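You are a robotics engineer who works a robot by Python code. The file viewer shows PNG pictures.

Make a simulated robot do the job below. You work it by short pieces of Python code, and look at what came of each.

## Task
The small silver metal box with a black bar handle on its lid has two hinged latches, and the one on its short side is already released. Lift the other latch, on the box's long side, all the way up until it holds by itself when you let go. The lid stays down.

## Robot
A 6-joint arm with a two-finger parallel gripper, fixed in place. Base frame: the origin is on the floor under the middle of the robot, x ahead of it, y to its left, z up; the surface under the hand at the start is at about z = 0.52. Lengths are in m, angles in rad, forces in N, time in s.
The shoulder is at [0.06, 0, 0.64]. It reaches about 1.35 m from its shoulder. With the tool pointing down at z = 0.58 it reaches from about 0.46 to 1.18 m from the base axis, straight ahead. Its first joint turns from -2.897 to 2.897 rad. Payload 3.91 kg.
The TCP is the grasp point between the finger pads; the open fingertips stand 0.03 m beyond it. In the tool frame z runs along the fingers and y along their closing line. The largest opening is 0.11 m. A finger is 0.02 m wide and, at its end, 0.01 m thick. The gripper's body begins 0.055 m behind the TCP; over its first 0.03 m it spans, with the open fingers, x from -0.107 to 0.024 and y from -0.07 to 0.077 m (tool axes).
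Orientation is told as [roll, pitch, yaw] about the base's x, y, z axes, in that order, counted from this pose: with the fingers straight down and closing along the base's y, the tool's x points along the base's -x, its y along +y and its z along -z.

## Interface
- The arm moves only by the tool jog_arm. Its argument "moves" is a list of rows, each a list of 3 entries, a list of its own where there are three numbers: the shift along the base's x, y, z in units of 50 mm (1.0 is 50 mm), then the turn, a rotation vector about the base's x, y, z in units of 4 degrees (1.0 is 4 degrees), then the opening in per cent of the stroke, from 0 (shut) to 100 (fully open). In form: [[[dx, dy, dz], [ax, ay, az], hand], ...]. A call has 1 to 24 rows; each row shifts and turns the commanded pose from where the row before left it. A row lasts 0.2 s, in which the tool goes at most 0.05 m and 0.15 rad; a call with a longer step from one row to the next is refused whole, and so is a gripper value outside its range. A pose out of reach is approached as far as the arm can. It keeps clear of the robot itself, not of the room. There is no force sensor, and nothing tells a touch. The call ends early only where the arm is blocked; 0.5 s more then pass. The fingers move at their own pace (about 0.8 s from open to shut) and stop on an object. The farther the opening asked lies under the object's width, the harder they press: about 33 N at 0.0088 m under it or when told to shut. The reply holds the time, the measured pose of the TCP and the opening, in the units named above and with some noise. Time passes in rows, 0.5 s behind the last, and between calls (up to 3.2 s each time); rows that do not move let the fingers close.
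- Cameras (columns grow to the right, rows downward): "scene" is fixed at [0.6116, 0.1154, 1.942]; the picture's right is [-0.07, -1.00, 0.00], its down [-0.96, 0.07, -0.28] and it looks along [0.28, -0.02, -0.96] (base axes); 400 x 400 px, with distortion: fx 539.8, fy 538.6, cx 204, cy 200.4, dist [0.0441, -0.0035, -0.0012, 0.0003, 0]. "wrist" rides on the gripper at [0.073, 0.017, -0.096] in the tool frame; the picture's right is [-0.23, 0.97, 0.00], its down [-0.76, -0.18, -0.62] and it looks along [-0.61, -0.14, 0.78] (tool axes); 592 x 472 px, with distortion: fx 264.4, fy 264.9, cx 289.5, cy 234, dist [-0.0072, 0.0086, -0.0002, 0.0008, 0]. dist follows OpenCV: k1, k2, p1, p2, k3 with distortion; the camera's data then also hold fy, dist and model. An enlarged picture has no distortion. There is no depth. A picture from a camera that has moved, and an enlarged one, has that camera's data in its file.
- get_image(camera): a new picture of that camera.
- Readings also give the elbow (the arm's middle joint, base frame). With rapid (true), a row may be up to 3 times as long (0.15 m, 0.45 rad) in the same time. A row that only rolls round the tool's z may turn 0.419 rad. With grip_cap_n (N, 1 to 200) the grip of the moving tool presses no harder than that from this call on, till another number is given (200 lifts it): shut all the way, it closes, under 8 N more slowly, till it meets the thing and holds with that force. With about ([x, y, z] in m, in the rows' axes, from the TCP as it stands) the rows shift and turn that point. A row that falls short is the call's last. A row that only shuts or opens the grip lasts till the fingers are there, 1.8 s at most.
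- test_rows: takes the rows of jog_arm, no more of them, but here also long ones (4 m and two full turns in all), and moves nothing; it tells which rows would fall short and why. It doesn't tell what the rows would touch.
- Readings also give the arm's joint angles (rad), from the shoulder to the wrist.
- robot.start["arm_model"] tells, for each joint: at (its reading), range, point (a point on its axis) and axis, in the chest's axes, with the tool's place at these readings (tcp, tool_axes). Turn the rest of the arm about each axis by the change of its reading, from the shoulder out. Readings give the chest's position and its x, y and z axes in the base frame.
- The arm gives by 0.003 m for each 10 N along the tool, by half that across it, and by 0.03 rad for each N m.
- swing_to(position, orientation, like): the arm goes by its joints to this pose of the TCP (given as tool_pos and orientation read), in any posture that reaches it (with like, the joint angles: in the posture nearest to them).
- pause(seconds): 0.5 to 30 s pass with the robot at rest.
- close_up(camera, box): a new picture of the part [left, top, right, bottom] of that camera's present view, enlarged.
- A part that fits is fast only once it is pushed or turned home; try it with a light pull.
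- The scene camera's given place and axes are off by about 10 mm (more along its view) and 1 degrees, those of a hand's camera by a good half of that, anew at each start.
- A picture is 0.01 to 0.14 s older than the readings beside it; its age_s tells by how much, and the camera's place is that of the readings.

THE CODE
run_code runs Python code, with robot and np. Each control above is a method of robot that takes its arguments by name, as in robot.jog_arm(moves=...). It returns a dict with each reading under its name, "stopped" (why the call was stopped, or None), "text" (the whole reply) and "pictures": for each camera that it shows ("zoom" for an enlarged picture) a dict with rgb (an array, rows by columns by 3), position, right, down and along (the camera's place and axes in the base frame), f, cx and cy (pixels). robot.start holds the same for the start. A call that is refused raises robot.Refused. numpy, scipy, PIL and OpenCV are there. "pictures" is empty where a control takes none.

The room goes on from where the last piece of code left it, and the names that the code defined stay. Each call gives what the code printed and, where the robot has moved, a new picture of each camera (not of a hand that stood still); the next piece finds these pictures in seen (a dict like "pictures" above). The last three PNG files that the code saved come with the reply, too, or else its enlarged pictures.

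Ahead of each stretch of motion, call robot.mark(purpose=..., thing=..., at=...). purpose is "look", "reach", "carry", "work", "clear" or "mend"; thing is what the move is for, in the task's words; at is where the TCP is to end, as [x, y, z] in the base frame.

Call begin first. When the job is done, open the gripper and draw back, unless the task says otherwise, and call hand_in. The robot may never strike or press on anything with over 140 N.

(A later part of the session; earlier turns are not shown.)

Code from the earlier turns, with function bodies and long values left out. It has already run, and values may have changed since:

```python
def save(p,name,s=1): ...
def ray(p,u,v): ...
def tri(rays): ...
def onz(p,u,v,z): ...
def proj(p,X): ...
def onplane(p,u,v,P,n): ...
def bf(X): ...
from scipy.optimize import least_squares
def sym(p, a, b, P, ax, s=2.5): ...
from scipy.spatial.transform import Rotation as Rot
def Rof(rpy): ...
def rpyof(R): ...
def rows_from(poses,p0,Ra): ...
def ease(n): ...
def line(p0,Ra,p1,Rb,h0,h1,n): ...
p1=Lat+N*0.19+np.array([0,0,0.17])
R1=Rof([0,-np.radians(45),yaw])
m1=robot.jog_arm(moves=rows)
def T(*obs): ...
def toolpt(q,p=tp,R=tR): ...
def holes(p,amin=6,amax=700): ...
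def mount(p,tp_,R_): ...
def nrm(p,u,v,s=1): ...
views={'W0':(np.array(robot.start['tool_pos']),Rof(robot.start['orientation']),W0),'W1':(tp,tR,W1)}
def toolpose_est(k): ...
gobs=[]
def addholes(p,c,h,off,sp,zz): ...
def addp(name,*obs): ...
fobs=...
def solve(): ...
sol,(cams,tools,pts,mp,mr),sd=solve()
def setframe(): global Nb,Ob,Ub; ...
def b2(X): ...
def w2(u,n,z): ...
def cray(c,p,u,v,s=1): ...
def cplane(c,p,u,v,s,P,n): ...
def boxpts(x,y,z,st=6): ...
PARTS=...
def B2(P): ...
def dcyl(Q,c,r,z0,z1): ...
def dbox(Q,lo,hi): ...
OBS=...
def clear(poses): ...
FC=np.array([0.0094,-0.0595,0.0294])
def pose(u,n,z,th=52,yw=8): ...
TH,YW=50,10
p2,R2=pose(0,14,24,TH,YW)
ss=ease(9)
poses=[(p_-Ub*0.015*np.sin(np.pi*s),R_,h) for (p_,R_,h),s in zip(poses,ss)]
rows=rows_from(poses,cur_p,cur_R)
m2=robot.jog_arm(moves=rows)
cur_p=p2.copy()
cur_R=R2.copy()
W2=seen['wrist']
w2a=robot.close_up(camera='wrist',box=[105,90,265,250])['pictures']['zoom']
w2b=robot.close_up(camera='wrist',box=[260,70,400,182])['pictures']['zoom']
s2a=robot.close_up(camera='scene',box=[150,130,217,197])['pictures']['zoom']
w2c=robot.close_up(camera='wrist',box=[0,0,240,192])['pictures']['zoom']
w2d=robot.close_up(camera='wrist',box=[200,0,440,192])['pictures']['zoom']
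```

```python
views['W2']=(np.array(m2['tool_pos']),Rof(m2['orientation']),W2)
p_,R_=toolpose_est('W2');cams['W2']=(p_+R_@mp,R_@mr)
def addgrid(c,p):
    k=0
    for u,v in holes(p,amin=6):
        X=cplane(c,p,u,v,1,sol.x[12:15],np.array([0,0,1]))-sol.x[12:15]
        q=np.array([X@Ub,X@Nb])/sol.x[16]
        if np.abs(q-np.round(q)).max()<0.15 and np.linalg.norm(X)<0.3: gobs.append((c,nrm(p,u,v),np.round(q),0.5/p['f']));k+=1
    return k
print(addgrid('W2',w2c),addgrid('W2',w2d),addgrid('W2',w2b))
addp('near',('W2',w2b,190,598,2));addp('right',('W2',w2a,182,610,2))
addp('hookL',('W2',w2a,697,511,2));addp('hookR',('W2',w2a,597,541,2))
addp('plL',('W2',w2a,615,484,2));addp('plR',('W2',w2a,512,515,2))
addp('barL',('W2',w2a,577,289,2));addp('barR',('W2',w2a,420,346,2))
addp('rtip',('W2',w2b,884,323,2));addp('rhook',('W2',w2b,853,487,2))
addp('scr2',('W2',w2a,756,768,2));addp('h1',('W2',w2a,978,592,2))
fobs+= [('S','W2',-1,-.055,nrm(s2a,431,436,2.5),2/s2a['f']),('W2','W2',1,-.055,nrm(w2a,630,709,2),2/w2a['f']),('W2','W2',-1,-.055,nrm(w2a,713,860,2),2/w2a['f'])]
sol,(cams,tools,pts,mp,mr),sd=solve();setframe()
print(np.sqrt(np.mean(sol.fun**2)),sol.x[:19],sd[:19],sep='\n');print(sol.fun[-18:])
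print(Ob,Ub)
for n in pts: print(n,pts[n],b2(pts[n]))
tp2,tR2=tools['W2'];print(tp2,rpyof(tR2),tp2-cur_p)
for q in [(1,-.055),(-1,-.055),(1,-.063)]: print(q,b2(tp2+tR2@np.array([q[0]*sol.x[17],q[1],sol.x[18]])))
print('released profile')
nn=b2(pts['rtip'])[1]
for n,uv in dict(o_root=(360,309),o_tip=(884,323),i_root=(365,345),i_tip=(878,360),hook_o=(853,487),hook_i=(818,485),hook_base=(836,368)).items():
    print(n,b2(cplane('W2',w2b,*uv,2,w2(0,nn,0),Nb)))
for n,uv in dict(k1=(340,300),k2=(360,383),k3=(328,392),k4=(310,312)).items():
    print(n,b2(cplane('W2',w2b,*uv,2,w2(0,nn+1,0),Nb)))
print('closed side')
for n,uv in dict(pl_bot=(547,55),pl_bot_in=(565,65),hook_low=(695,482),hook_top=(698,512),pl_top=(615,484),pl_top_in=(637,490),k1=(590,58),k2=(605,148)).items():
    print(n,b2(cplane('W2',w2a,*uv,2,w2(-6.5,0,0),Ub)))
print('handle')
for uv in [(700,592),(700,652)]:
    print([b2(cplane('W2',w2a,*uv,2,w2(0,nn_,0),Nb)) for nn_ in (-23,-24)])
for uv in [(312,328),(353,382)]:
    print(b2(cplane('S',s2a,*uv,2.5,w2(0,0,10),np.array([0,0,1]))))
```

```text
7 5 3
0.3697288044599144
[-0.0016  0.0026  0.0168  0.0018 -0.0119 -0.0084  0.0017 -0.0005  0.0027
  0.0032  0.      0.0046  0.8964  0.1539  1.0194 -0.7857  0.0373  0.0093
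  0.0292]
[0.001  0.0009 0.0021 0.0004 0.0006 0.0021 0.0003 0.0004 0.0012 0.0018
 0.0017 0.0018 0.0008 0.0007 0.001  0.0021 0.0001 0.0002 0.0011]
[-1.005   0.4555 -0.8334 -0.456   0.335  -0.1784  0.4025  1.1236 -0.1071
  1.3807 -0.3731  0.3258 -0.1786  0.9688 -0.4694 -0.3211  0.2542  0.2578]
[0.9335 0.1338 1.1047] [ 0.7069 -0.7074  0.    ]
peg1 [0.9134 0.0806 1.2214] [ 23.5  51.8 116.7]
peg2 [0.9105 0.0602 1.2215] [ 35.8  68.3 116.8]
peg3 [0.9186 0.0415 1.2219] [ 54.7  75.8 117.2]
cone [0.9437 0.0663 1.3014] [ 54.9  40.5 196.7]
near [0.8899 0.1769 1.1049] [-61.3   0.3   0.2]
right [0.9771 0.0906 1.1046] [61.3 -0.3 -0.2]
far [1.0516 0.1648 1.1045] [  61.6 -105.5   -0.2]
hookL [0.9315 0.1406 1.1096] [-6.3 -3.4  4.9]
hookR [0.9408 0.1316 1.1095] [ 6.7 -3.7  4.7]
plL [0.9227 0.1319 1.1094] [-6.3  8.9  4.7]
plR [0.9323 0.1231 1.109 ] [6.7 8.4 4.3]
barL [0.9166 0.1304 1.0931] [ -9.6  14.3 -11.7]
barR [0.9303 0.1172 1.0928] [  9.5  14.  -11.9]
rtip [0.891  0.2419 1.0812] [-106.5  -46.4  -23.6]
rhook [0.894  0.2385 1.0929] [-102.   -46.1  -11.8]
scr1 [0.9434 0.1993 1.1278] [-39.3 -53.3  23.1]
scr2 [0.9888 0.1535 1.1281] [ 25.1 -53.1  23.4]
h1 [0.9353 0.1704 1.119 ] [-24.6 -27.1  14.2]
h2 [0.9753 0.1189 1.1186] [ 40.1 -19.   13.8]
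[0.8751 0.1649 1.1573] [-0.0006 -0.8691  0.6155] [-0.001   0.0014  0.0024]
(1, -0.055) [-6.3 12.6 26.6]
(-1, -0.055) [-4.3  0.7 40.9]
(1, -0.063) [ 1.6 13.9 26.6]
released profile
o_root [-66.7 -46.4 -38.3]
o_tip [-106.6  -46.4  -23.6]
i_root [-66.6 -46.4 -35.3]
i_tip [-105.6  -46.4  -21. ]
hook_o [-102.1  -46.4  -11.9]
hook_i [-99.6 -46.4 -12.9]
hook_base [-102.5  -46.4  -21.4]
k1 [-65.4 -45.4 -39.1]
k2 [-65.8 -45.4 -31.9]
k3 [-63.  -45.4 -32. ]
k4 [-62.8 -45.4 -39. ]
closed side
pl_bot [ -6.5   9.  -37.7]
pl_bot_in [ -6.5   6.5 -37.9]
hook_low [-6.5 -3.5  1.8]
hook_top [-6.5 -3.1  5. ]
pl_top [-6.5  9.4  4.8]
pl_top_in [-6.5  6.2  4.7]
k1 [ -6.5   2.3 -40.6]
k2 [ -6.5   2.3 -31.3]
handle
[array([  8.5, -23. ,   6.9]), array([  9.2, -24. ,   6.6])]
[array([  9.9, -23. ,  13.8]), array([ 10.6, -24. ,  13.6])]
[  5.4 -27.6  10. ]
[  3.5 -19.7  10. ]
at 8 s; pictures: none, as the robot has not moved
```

```python
cur_p=tp2.copy();cur_R=tR2.copy()
FC=np.array([0.0094,-0.0595,0.0294])
p3,R3=pose(1.3,-9.0,1.5,TH,YW)
poses=line(cur_p,cur_R,p3,R3,100,100,6)
print(clear(poses));print([b2(p_+R_@FC) for p_,R_,h in poses])
rows=rows_from(poses,cur_p,cur_R)
robot.mark(purpose='reach',thing="latch on the box's long side",at=[float(x) for x in p3])
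m3=robot.jog_arm(moves=rows);print(m3['text']);print(p3,rpyof(R3))
cur_p=p3.copy();cur_R=R3.copy()
print(b2(np.array(m3['tool_pos'])+Rof(m3['orientation'])@FC))
w3a=robot.close_up(camera='wrist',box=[130,130,260,260])['pictures']['zoom']; save(w3a,'w3a.png',2)
s3a=robot.close_up(camera='scene',box=[150,130,217,197])['pictures']['zoom']; save(s3a,'s3a.png',2.5)
```

```text
{('body', 'head'): 18.1, ('fing-', 'head'): 30.1, ('fing+', 'rel'): 17.6, ('cam', 'hot'): 43.6}
[array([-1.6, 11. , 23.9]), array([-1. ,  7. , 19.5]), array([-0.3,  2.1, 14. ]), array([ 0.4, -2.8,  8.5]), array([ 1. , -6.7,  4. ]), array([ 1.3, -9. ,  1.5])]
time_s: 9.2
tool_pos: [0.8912, 0.1763, 1.1351]
orientation: [-0.004, -0.879, 0.611]
opening: 0.1098
joint angles: [-0.122, 0.188, 0.0, 1.368, 0.508, 0.831, -0.686]
elbow: [0.2179, 0.021, 1.2145]
joints allow a turn about the tool's z of: [3.665, -2.269]
chest position: [0.0634, 0.0001, 0.6394]
chest axes: [[1.0, 0.0001, -0.0037], [-0.0001, 1.0, -0.0005], [0.0037, 0.0005, 1.0]]
[0.8932 0.1785 1.1323] [ 0.     -0.8727  0.6105]
[ 1.6 -6.   4.5]
at 9 s; pictures: scene, wrist, w3a.png, s3a.png
```

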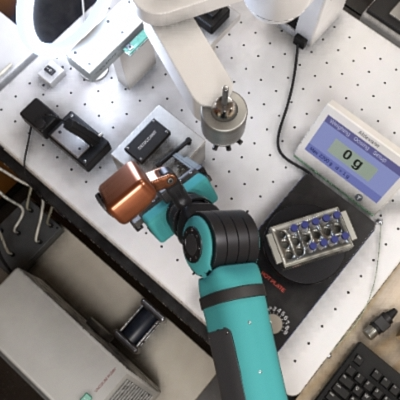

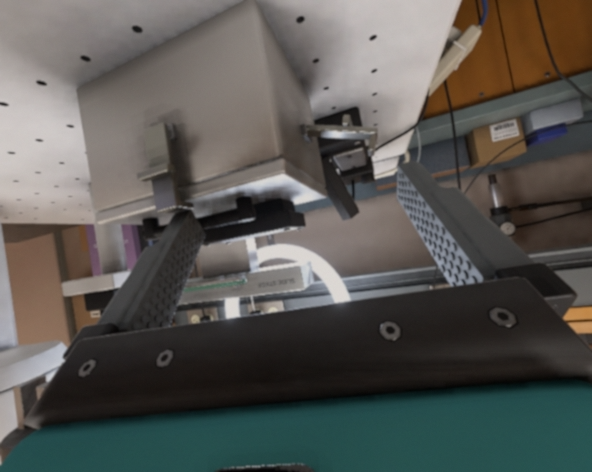

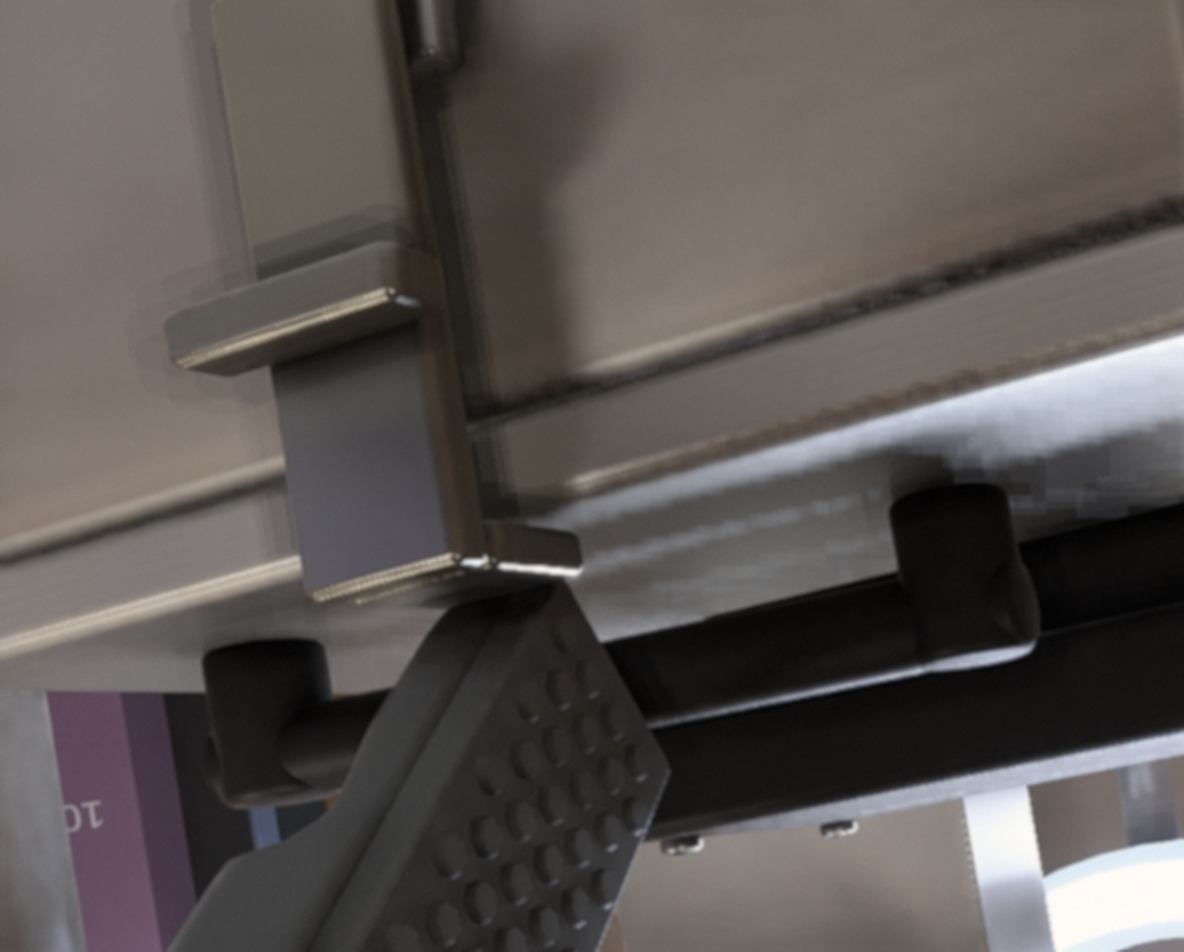

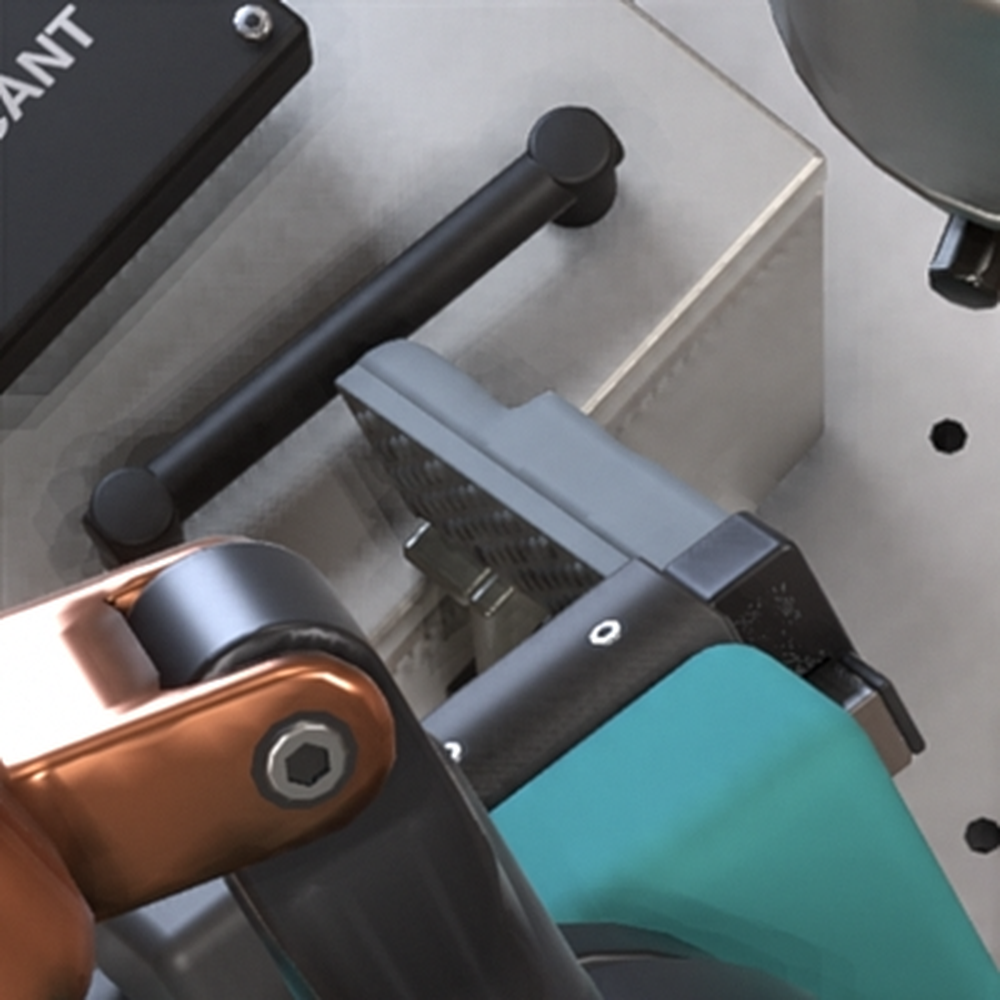

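```python
W3=seen['wrist']
rd=[robot.pause(seconds=0.5) for i in range(3)]
for r_ in rd: print(r_['tool_pos'],r_['orientation'],r_['joint angles'],b2(np.array(r_['tool_pos'])+Rof(r_['orientation'])@FC))
w3b=robot.close_up(camera='wrist',box=[130,130,260,260])['pictures']['zoom']; save(w3b,'w3b.png',2)
w3c=robot.close_up(camera='wrist',box=[0,0,240,192])['pictures']['zoom']
w3d=robot.close_up(camera='wrist',box=[200,0,440,192])['pictures']['zoom']
s3b=robot.close_up(camera='scene',box=[90,100,290,300])['pictures']['zoom']; save(s3b,'s3b.png',2.5)
```

```text
[0.8915, 0.1764, 1.1347] [-0.006, -0.879, 0.613] [-0.122, 0.188, 0.0, 1.368, 0.508, 0.831, -0.688] [ 1.7 -6.3  4.2]
[0.8915, 0.1764, 1.1346] [-0.006, -0.879, 0.613] [-0.122, 0.188, 0.0, 1.368, 0.508, 0.831, -0.688] [ 1.7 -6.3  4.1]
[0.8915, 0.1764, 1.1346] [-0.006, -0.879, 0.613] [-0.122, 0.188, 0.0, 1.368, 0.51, 0.831, -0.688] [ 1.7 -6.3  4.1]
at 11 s; pictures: scene, wrist, w3b.png, s3b.png
```

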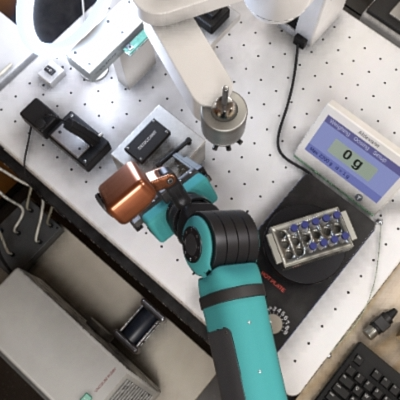

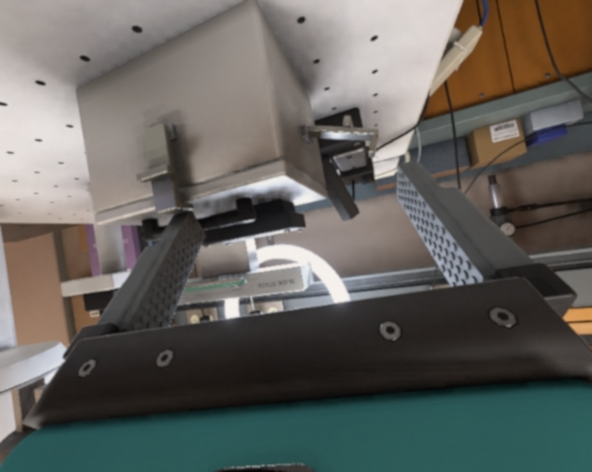

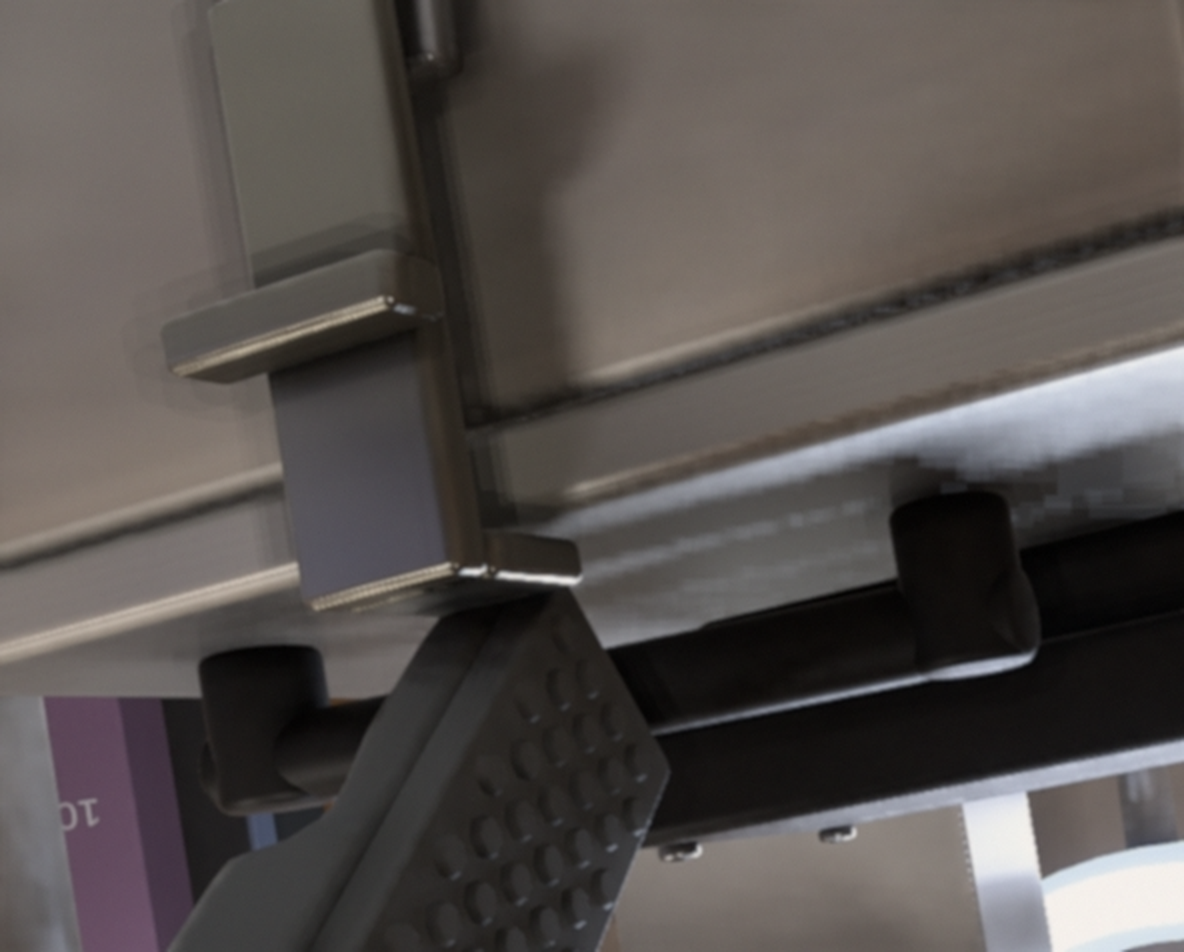

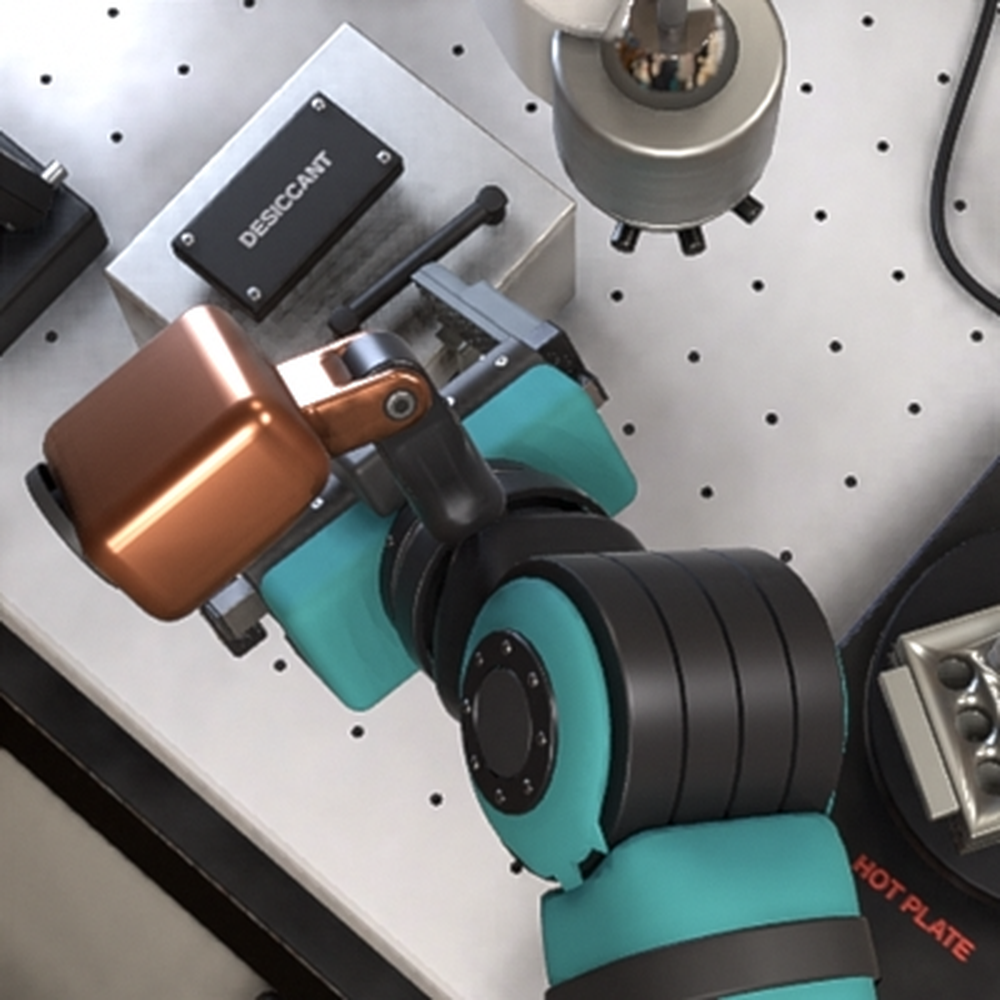

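```python
views['W3']=(np.array(rd[-1]['tool_pos']),Rof(rd[-1]['orientation']),w3b)
p_,R_=toolpose_est('W3');cams['W3']=(p_+R_@mp,R_@mr)
print(addgrid('W3',w3c),addgrid('W3',w3d))
addp('hookL',('W3',w3b,580,581,2));addp('plL',('W3',w3b,453,566,2));addp('plR',('W3',w3b,310,606,2))
addp('barL',('W3',w3b,388,300,2));addp('barR',('W3',w3b,173,372,2));addp('scr2',('W3',w3b,680,855,2))
sol,(cams,tools,pts,mp,mr),sd=solve();setframe()
print(np.sqrt(np.mean(sol.fun**2)),sol.x[6:19])
for n in ('hookL','hookR','plL','plR','barL','barR'): print(n,b2(pts[n]))
tp3,tR3=tools['W3'];print(tp3,rpyof(tR3),tp3-cur_p)
for q in [(1,-.055),(-1,-.055),(1,-.063)]: print(q,b2(tp3+tR3@np.array([q[0]*sol.x[17],q[1],sol.x[18]])))
print('finger corner in scene pred',proj({**s3a,'position':cams['S'][0],'right':cams['S'][1][:,0],'down':cams['S'][1][:,1],'along':cams['S'][1][:,2]},tp3+tR3@np.array([-sol.x[17],-.055,sol.x[18]]))*2.5+.75,'obs (336,382)')
am=robot.start['arm_model']
def fk(q,rd_=None):
    Tm=np.eye(4)
    for i in range(7):
        ax=np.array(am['axis'][i],float)
        if np.linalg.norm(ax)<0.5: continue
        Ri=Rot.from_rotvec(ax/np.linalg.norm(ax)*(q[i]-am['at'][i])).as_matrix();pt=np.array(am['point'][i])
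        M=np.eye(4);M[:3,:3]=Ri;M[:3,3]=pt-Ri@pt;Tm=Tm@M
    p=Tm[:3,:3]@np.array(am['tcp'])+Tm[:3,3];R_=Tm[:3,:3]@np.array(am['tool_axes']).T
    rd_=rd_ or robot.start
    Ca=np.array(rd_['chest axes']).T
    return np.array(rd_['chest position'])+Ca@p,Ca@R_
def jac(q):
    p0,Ra=fk(q);J=[]
    for i in (0,1,3,4,5,6):
        q2=np.array(q,float);q2[i]+=1e-5;p1_,Rb=fk(q2);J.append(np.r_[p1_-p0,Rot.from_matrix(Rb@Ra.T).as_rotvec()]/1e-5)
    return np.array(J).T
p2c,R2c=np.array([0.8762,0.1635,1.1549]),R2
for nm,m,pc,Rc,k in [('1',m1,p1,R1,'W1'),('2',m2,p2c,R2c,'W2'),('3 rel',rd[-1],p3,R3,'W3'),('3 cum',rd[-1],p3+p2c-tp2,R3@tR2.T@R2c,'W3')]:
    e=np.r_[tools[k][0]-pc,Rot.from_matrix(tools[k][1]@Rc.T).as_rotvec()]
    print(nm,e*1000,'joint err mrad',np.linalg.solve(jac(m['joint angles']),e)*1000, 'fk-meas',(fk(m['joint angles'],m)[0]-m['tool_pos'])*1000)
```

```text
2 5
0.3755790386277894 [ 0.0017 -0.0005  0.0027  0.0027  0.0002  0.0047  0.8963  0.1541  1.0193
 -0.7852  0.0373  0.0094  0.0293]
hookL [-6.3 -3.6  4.7]
hookR [ 6.7 -3.7  4.7]
plL [-6.2  8.8  4.5]
plR [6.6 8.4 4.4]
barL [ -9.5  14.4 -11.8]
barR [  9.5  14.  -11.9]
[0.8915 0.1763 1.1337] [-0.0039 -0.8779  0.6116] [-0.0017 -0.0022  0.0014]
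(1, -0.055) [-2.5 -6.9  3.4]
(-1, -0.055) [ -0.4 -18.6  17.8]
(1, -0.063) [ 5.4 -5.5  3.4]
finger corner in scene pred [332.6561 386.6755] obs (336,382)
1 [-1.4741  1.3098  1.2305  2.4903  2.2875  1.8008] joint err mrad [-0.9337 -1.1694 -0.927   1.6639  4.017   2.7009] fk-meas [-2.8754 -1.3252  1.7319]
2 [-1.2441  1.5556  2.313  -2.4937  2.0966  4.1345] joint err mrad [-2.0515 -0.1023 -5.0339 -3.5294  7.6217  2.1832] fk-meas [-2.5942 -0.3745  2.0868]
3 rel [-1.6862 -2.1857  1.4073  0.974  -5.7468 -1.8963] joint err mrad [ 2.4664 -4.9819  5.3602  3.4895 -5.1353 -4.7677] fk-meas [-1.5016 -1.5721  2.4758]
3 cum [-2.7758 -0.7923  3.8323 -1.3984 -3.0001  2.018 ] joint err mrad [ 0.7159 -4.8603 -0.2804 -0.5542  3.3835 -1.7185] fk-meas [-1.5016 -1.5721  2.4758]
at 11 s; pictures: none, as the robot has not moved
```

```python
d=w2(0,-2.6,-2.0)-Ob
rows=[[[float(x) for x in d/2/0.05],[0,0,0],100]]*2
robot.mark(purpose='reach',thing="latch on the box's long side",at=[float(x) for x in tp3+d])
m4=robot.jog_arm(moves=rows);print(m4['text'])
print(b2(np.array(m4['tool_pos'])+Rof(m4['orientation'])@FC))
w4a=robot.close_up(camera='wrist',box=[130,130,260,260])['pictures']['zoom']; save(w4a,'w4a.png',2)
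s4a=robot.close_up(camera='scene',box=[150,130,217,197])['pictures']['zoom']; save(s4a,'s4a.png',2.5)
w4c=robot.close_up(camera='wrist',box=[0,0,240,192])['pictures']['zoom']
w4d=robot.close_up(camera='wrist',box=[200,0,440,192])['pictures']['zoom']
```

```text
time_s: 11.4
tool_pos: [0.8944, 0.178, 1.1309]
orientation: [-0.002, -0.879, 0.608]
opening: 0.1098
joint angles: [-0.124, 0.194, 0.0, 1.365, 0.504, 0.829, -0.682]
elbow: [0.2158, 0.0204, 1.2137]
joints allow a turn about the tool's z of: [3.665, -2.269]
chest position: [0.0634, -0.0, 0.6394]
chest axes: [[1.0, -0.0001, -0.0038], [0.0001, 1.0, -0.0005], [0.0038, 0.0005, 1.0]]
[ 2.8 -9.3  0.4]
at 11 s; pictures: scene, wrist, w4a.png, s4a.png
```

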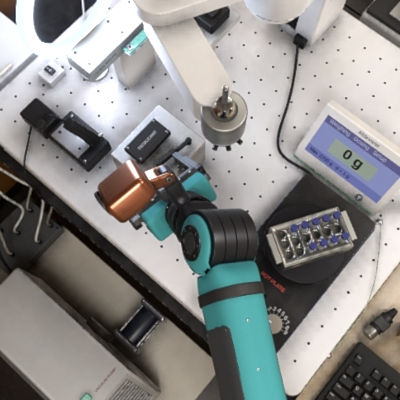

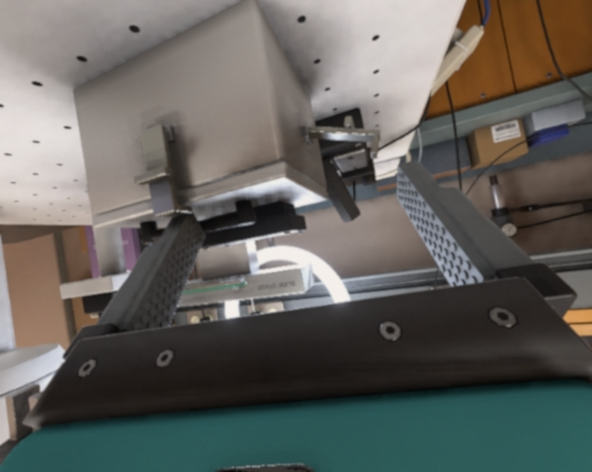

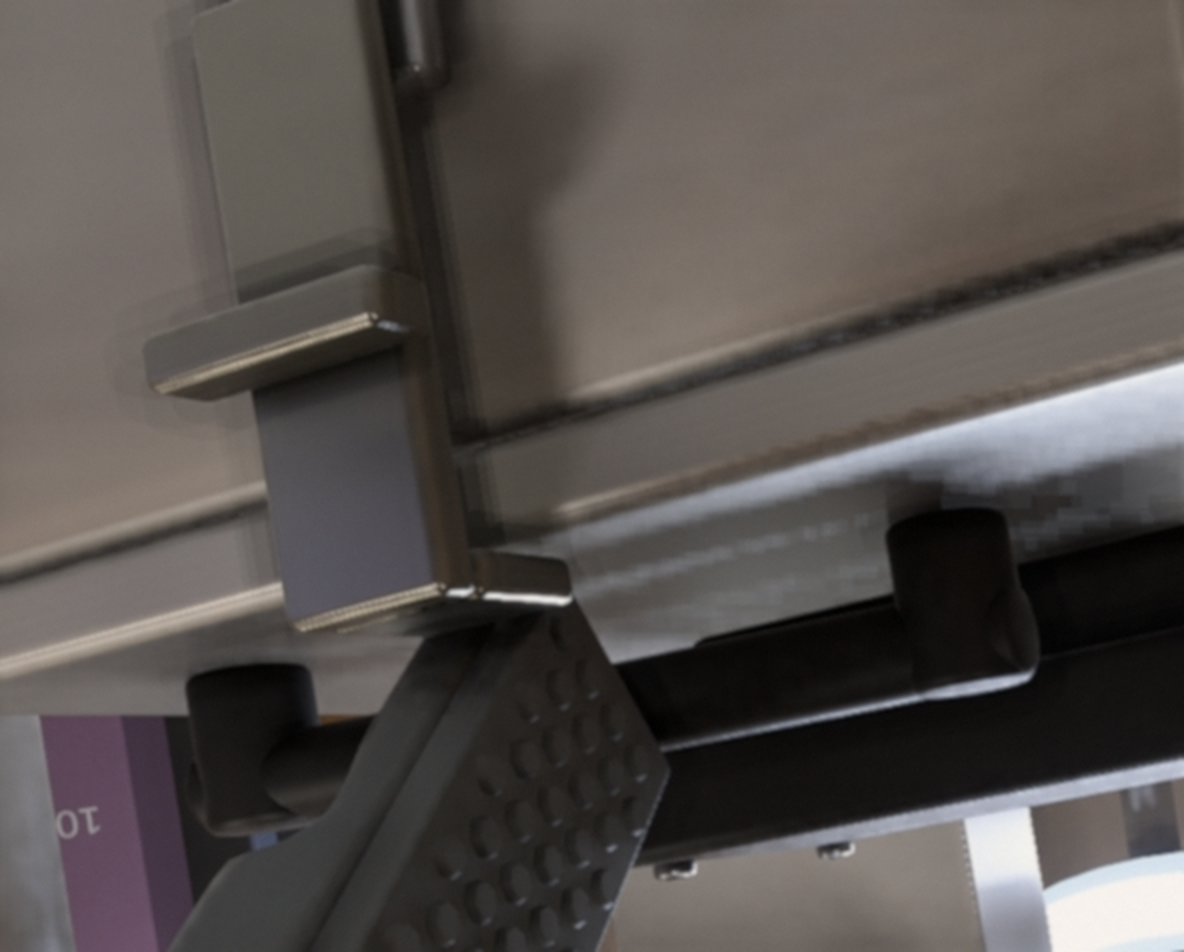

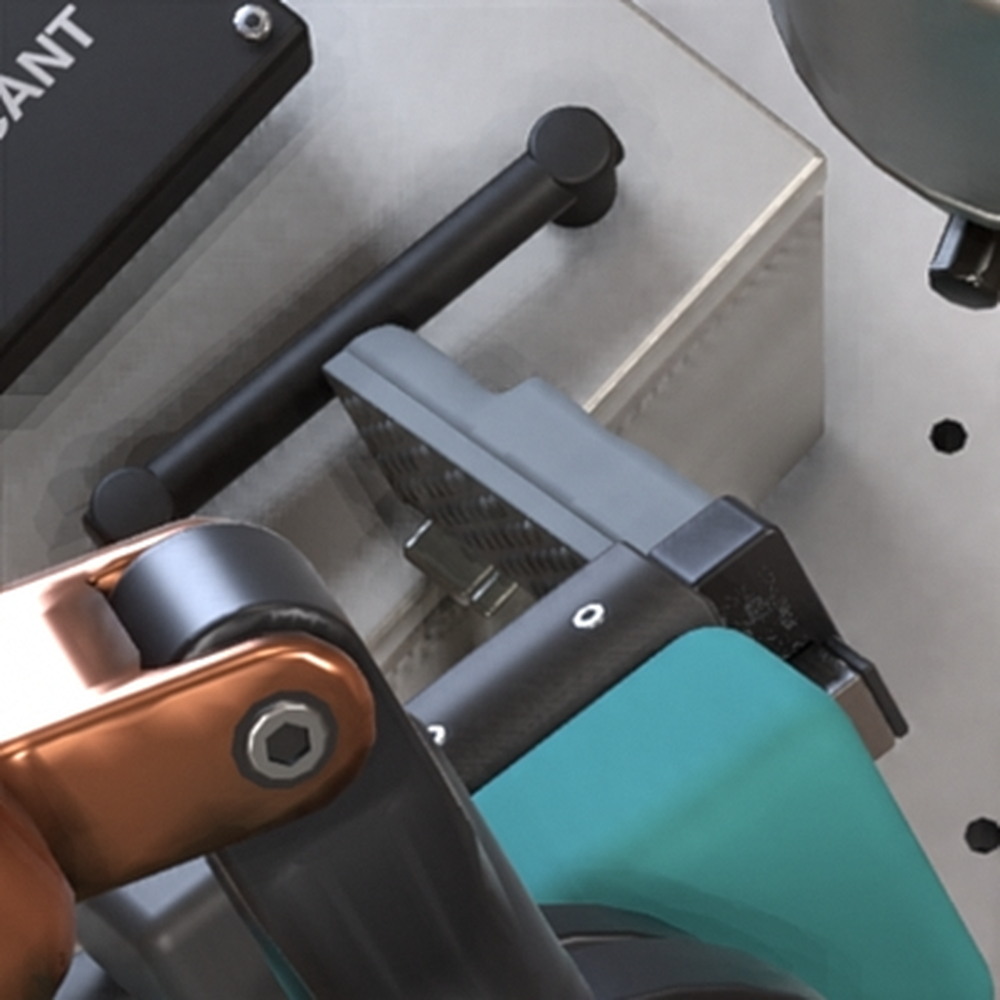

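```python
views['W4']=(np.array(m4['tool_pos']),Rof(m4['orientation']),w4a)
p_,R_=toolpose_est('W4');cams['W4']=(p_+R_@mp,R_@mr)
print(addgrid('W4',w4c),addgrid('W4',w4d))
addp('hookL',('W4',w4a,570,602,2));addp('plL',('W4',w4a,441,587,2));addp('plR',('W4',w4a,296,628,2))
addp('barL',('W4',w4a,373,317,2));addp('barR',('W4',w4a,156,390,2));addp('scr2',('W4',w4a,676,874,2))
fobs+=[('S','W4',-1,-.055,nrm(s4a,323,368,2.5),2/s4a['f'])]
sol,(cams,tools,pts,mp,mr),sd=solve();setframe()
print(np.sqrt(np.mean(sol.fun**2)))
for n in ('hookL','hookR','plL','plR'): print(n,b2(pts[n]))
tp4,tR4=tools['W4'];F4=b2(tp4+tR4@FC);print(F4,rpyof(tR4))
HG=np.array([7.0,-35.5]);A0=np.array([-3.6,4.7]);B0=np.array([-3.6,1.7])
def lrot(q,ph):
    c,s=np.cos(np.radians(ph)),np.sin(np.radians(ph));r=q-HG
    return HG+np.array([c*r[0]+s*r[1],-s*r[0]+c*r[1]])
def Fat(ph,th):
    ax=np.array([np.sin(np.radians(th)),np.cos(np.radians(th))]);mm=np.array([-ax[1],ax[0]])
    A_,B_=lrot(A0,ph),lrot(B0,ph)
    L=np.interp(ph,[0,15,55,80],[6.0,6.5,9.0,9.5])
    return ax*(A_@ax-L)+mm*(max(A_@mm,B_@mm)+0.5)
for ph in (0,5,10,15,20,25,30,40,50,60,65,70,75):
    th=np.interp(ph,[0,20,70],[50,50,47]);print(ph,lrot(A0,ph).round(1),Fat(ph,th).round(1))
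```

```text
2 5
0.39376975633462064
hookL [-6.3 -3.6  4.7]
hookR [ 6.7 -3.7  4.7]
plL [-6.2  8.8  4.4]
plR [6.6 8.4 4.4]
[ 2.8 -8.7  1.5] [-0.0018 -0.8766  0.6086]
0 [-3.6  4.7] [-8.5  1.2]
5 [-0.1  5.5] [-5.1  1.9]
10 [3.5 5.9] [-1.6  2.2]
15 [7.2 6.1] [1.9 2.3]
20 [10.8  5.9] [5.2 1.9]
25 [14.4  5.4] [8.6 1.2]
30 [17.9  4.6] [11.9  0.2]
40 [24.7  2.1] [18.3 -2.8]
50 [31.  -1.5] [24.1 -6.9]
60 [36.5 -6.2] [ 29.  -11.5]
65 [39.  -8.9] [ 31.2 -14.1]
70 [ 41.2 -11.8] [ 33.2 -16.9]
75 [ 43.1 -14.9] [ 34.9 -19.9]
at 11 s; pictures: none, as the robot has not moved
```

```python
cur_p=tp4.copy();cur_R=tR4.copy()
def arcpose(ph):
    th=np.interp(ph,[0,20,70],[50.2,50,47]);f=Fat(ph,th)
    return (*pose(np.interp(ph,[0,30],[2.8,1.5]),f[0],f[1],th,YW),100)
poses=[arcpose(ph) for ph in (2,5,9,14,19.5,25,30)]
print(clear(poses))
rows=rows_from(poses,cur_p,cur_R)
robot.mark(purpose='work',thing="latch on the box's long side",at=[float(x) for x in poses[-1][0]])
m5=robot.jog_arm(moves=rows);print(m5['text'])
cur_p,cur_R=poses[-1][0].copy(),poses[-1][1].copy()
print(b2(np.array(m5['tool_pos'])+Rof(m5['orientation'])@FC),b2(cur_p+cur_R@FC),rpyof(cur_R))
w5a=robot.close_up(camera='wrist',box=[120,110,270,260])['pictures']['zoom']; save(w5a,'w5a.png',2)
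s5a=robot.close_up(camera='scene',box=[150,130,217,197])['pictures']['zoom']; save(s5a,'s5a.png',2.5)
w5c=robot.close_up(camera='wrist',box=[0,0,240,192])['pictures']['zoom']
w5d=robot.close_up(camera='wrist',box=[200,0,440,192])['pictures']['zoom']
```

```text
{('body', 'head'): 20.9, ('cam', 'rack'): 40.2, ('cam', 'hot'): 34.0, ('fing-', 'head'): 38.9, ('fing+', 'rel'): 18.6, ('bracket', 'head'): 43.4}
time_s: 13.2
tool_pos: [0.8795, 0.1644, 1.13]
orientation: [0.006, -0.865, 0.611]
opening: 0.1099
joint angles: [-0.108, 0.168, 0.0, 1.398, 0.52, 0.845, -0.707]
elbow: [0.203, 0.0178, 1.2161]
joints allow a turn about the tool's z of: [3.665, -2.269]
chest position: [0.0634, -0.0001, 0.6393]
chest axes: [[1.0, 0.0, -0.0038], [0.0, 1.0, -0.0003], [0.0038, 0.0003, 1.0]]
[ 1.6 10.8 -0.9] [ 1.5 11.9  0.2] [-0.     -0.8622  0.6111]
at 13 s; pictures: scene, wrist, w5a.png, s5a.png
```

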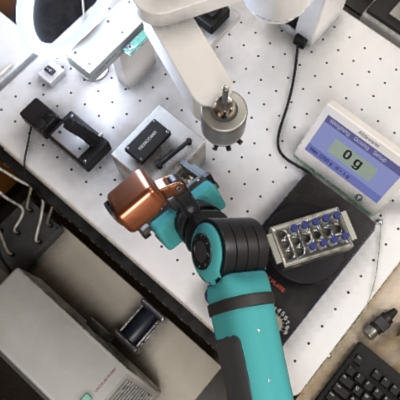

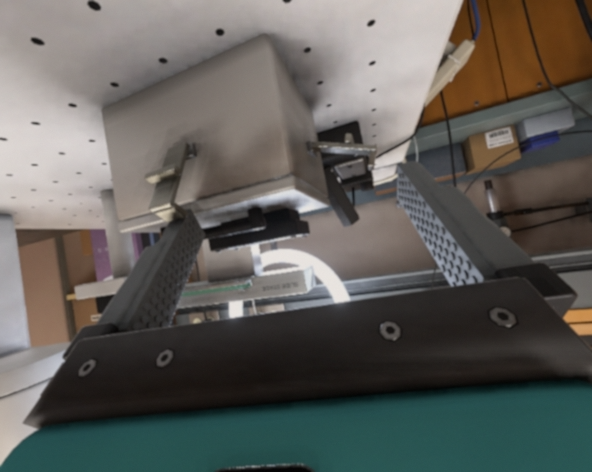

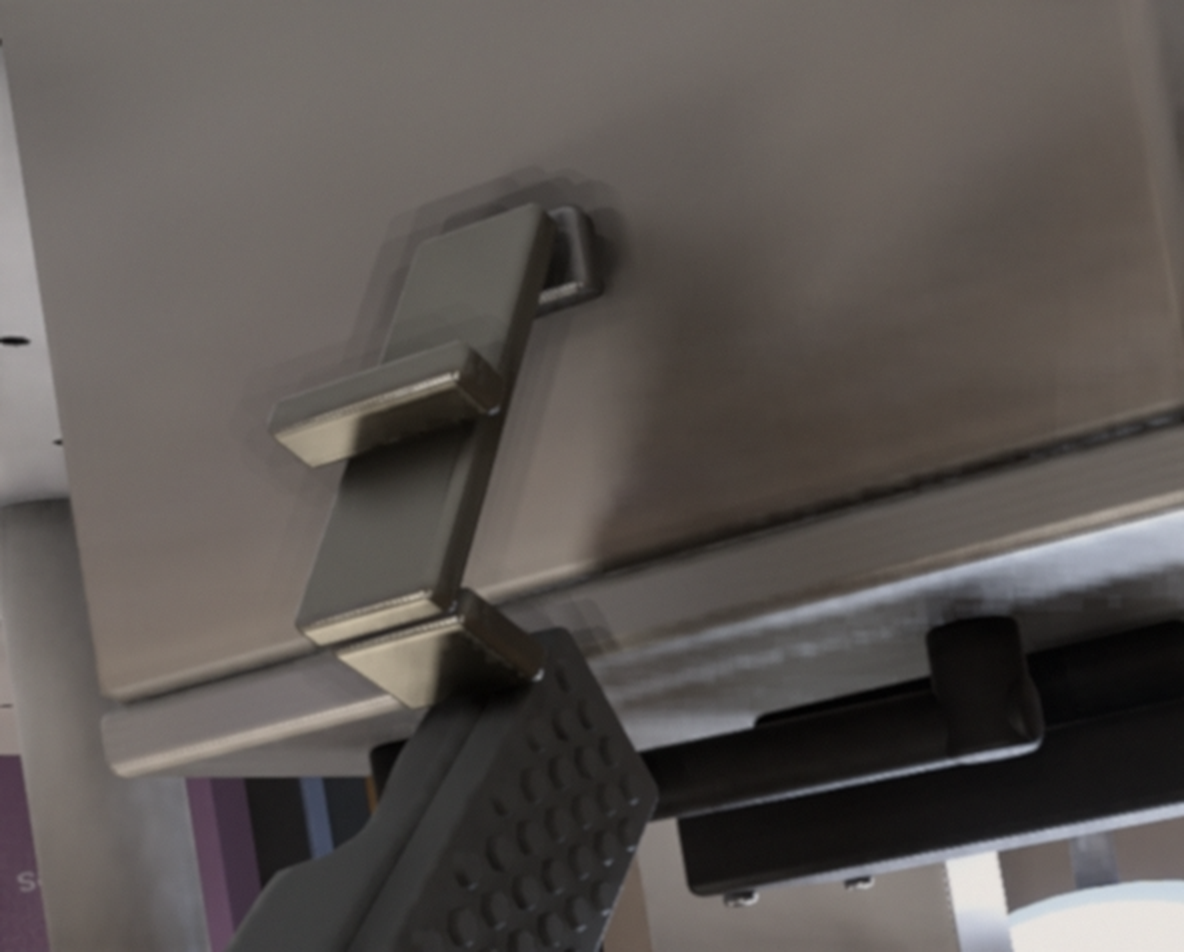

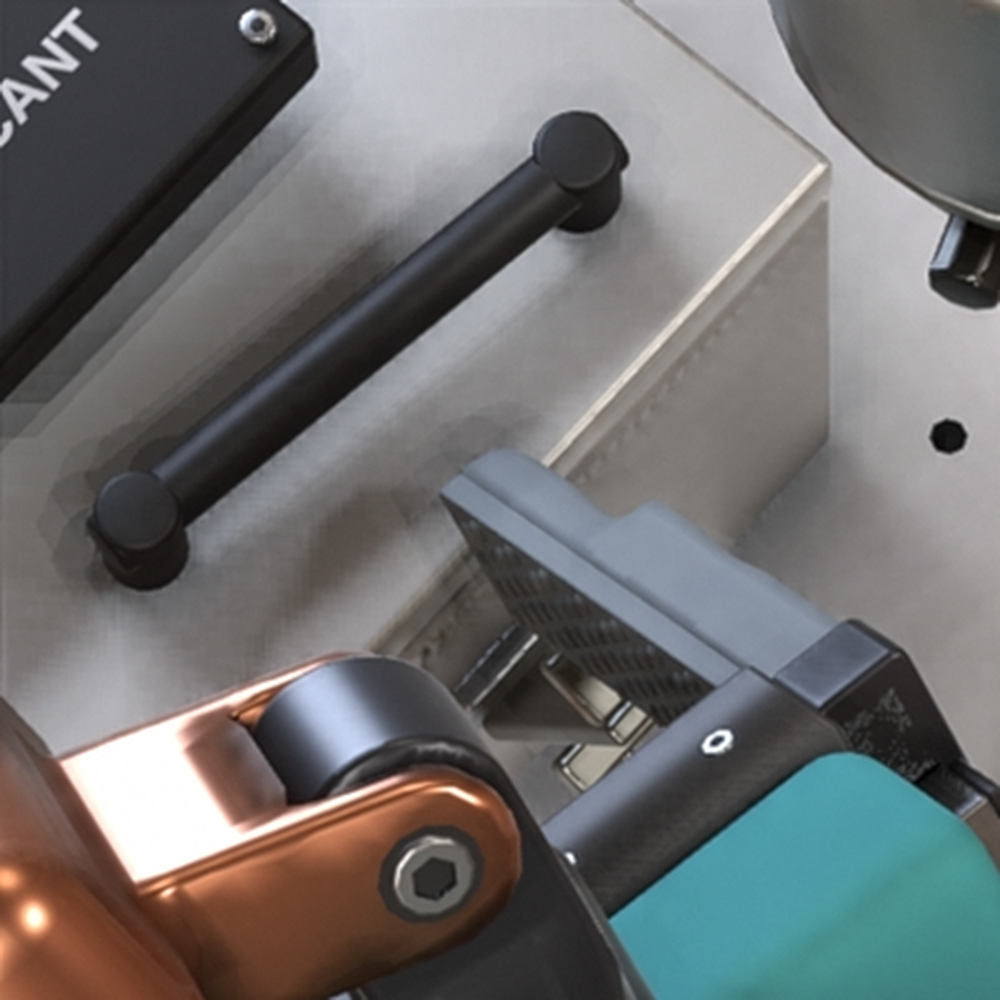

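```python
def locate(key,m,ps):
    views[key]=(np.array(m['tool_pos']),Rof(m['orientation']),ps[0])
    p0,Ra=toolpose_est(key);del views[key]
    c0=(p0+Ra@mp,Ra@mr);cams[key]=c0;ob=[]
    for p in ps:
        for u,v in holes(p,amin=6):
            X=cplane(key,p,u,v,1,sol.x[12:15],np.array([0,0,1]))-sol.x[12:15]
            q=np.array([X@Ub,X@Nb])/sol.x[16]
            if np.abs(q-np.round(q)).max()<0.15 and np.linalg.norm(X)<0.3:
                q=np.round(q);ob.append((sol.x[12:15]+sol.x[16]*(q[0]*Ub+q[1]*Nb),nrm(p,u,v),0.5/p['f']))
    def f(x):
        R_=Rot.from_rotvec(x[3:]).as_matrix()@Ra;p_=p0+x[:3];cp,cr=p_+R_@mp,R_@mr
        r=[x[:3]/0.0006,x[3:]/0.002]
        for X,o,s in ob: q=cr.T@(X-cp);r.append((q[:2]/q[2]-o)/s)
        return np.concatenate(r)
    x=least_squares(f,np.zeros(6),x_scale=0.001,loss='soft_l1').x
    R_=Rot.from_rotvec(x[3:]).as_matrix()@Ra;p_=p0+x[:3]
    cams[key]=(p_+R_@mp,R_@mr);tools[key]=(p_,R_);print(len(ob),'holes; F',b2(p_+R_@FC))
locate('W5',m5,[w5c,w5d])
Q={n:b2(cplane('W5',w5a,*uv,2,w2(uu,0,0),Ub)) for n,uv,uu in [('bot',(535,204),-6.3),('top',(430,595),-6.3),('hook',(541,675),-6.3),('bar',(458,376),-9.5),('topR',(303,628),6.6)]}
print(Q);d=Q['top']-Q['bot'];print(np.degrees(np.arctan2(d[1],d[2])))
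print('right corner',b2(cplane('W5',w5a,120,775,2,w2(61.3,0,0),Ub)))
print('scene corner',b2(cplane('S',s5a,829,164,2.5,Ob,np.array([0,0,1]))),b2(cplane('S',s4a,824,160,2.5,Ob,np.array([0,0,1]))))
print('scene bottom',b2(cplane('S',s5a,829,440,2.5,w2(0,0,-84),np.array([0,0,1]))),b2(cplane('S',s4a,824,435,2.5,w2(0,0,-84),np.array([0,0,1]))))
```

```text
11 holes; F [ 0.8 10.2 -1.1]
{'bot': array([ -6.3,   7.8, -38.8]), 'top': array([-6.3, 28.1, -1.5]), 'hook': array([-6.3, 17.1,  4.2]), 'bar': array([ -9.5,  25. , -18.4]), 'topR': array([ 6.6, 27.8, -1.8])}
28.55662038514459
right corner [61.3  0.2 -0.1]
scene corner [61.8  0.9  0. ] [61.8  0.2  0. ]
scene bottom [ 61.    1.7 -84. ] [ 61.1   0.8 -84. ]
at 13 s; pictures: none, as the robot has not moved
```

```python
HG=HG+[0.7,0];A0=A0+[0.7,0];B0=B0+[0.7,0]
poses=[arcpose(ph) for ph in (33,38,44,50,56,61,65,68,70,71)]
print(clear(poses))
rows=rows_from(poses,cur_p,cur_R)
robot.mark(purpose='work',thing="latch on the box's long side",at=[float(x) for x in poses[-1][0]])
m6=robot.jog_arm(moves=rows);print(m6['text'])
cur_p,cur_R=poses[-1][0].copy(),poses[-1][1].copy()
print(b2(np.array(m6['tool_pos'])+Rof(m6['orientation'])@FC),b2(cur_p+cur_R@FC),rpyof(cur_R))
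w6a=robot.close_up(camera='wrist',box=[120,120,270,270])['pictures']['zoom']; save(w6a,'w6a.png',2)
s6a=robot.close_up(camera='scene',box=[150,130,217,197])['pictures']['zoom']; save(s6a,'s6a.png',2.5)
w6c=robot.close_up(camera='wrist',box=[0,0,240,192])['pictures']['zoom']
w6d=robot.close_up(camera='wrist',box=[200,0,440,192])['pictures']['zoom']
locate('W6',m6,[w6c,w6d])
```

```text
{('body', 'head'): 29.2, ('bracket', 'head'): 40.1, ('cam', 'rack'): 36.4, ('cam', 'hot'): 21.9, ('fing-', 'head'): 42.5, ('fing+', 'rel'): 33.6}
time_s: 15.5
tool_pos: [0.8634, 0.1503, 1.1133]
orientation: [0.004, -0.827, 0.619]
opening: 0.1099
joint angles: [-0.091, 0.145, 0.0, 1.445, 0.511, 0.862, -0.726]
elbow: [0.1923, 0.0128, 1.2209]
joints allow a turn about the tool's z of: [3.665, -2.269]
chest position: [0.0635, -0.0, 0.6394]
chest axes: [[1.0, 0.0001, -0.0038], [-0.0001, 1.0, -0.0004], [0.0038, 0.0004, 1.0]]
[  0.1  32.7 -18.1] [  1.5  34.3 -17.5] [ 0.     -0.8203  0.6111]
16 holes; F [  1.3  32.4 -18.3]
at 16 s; pictures: scene, wrist, w6a.png, s6a.png
```

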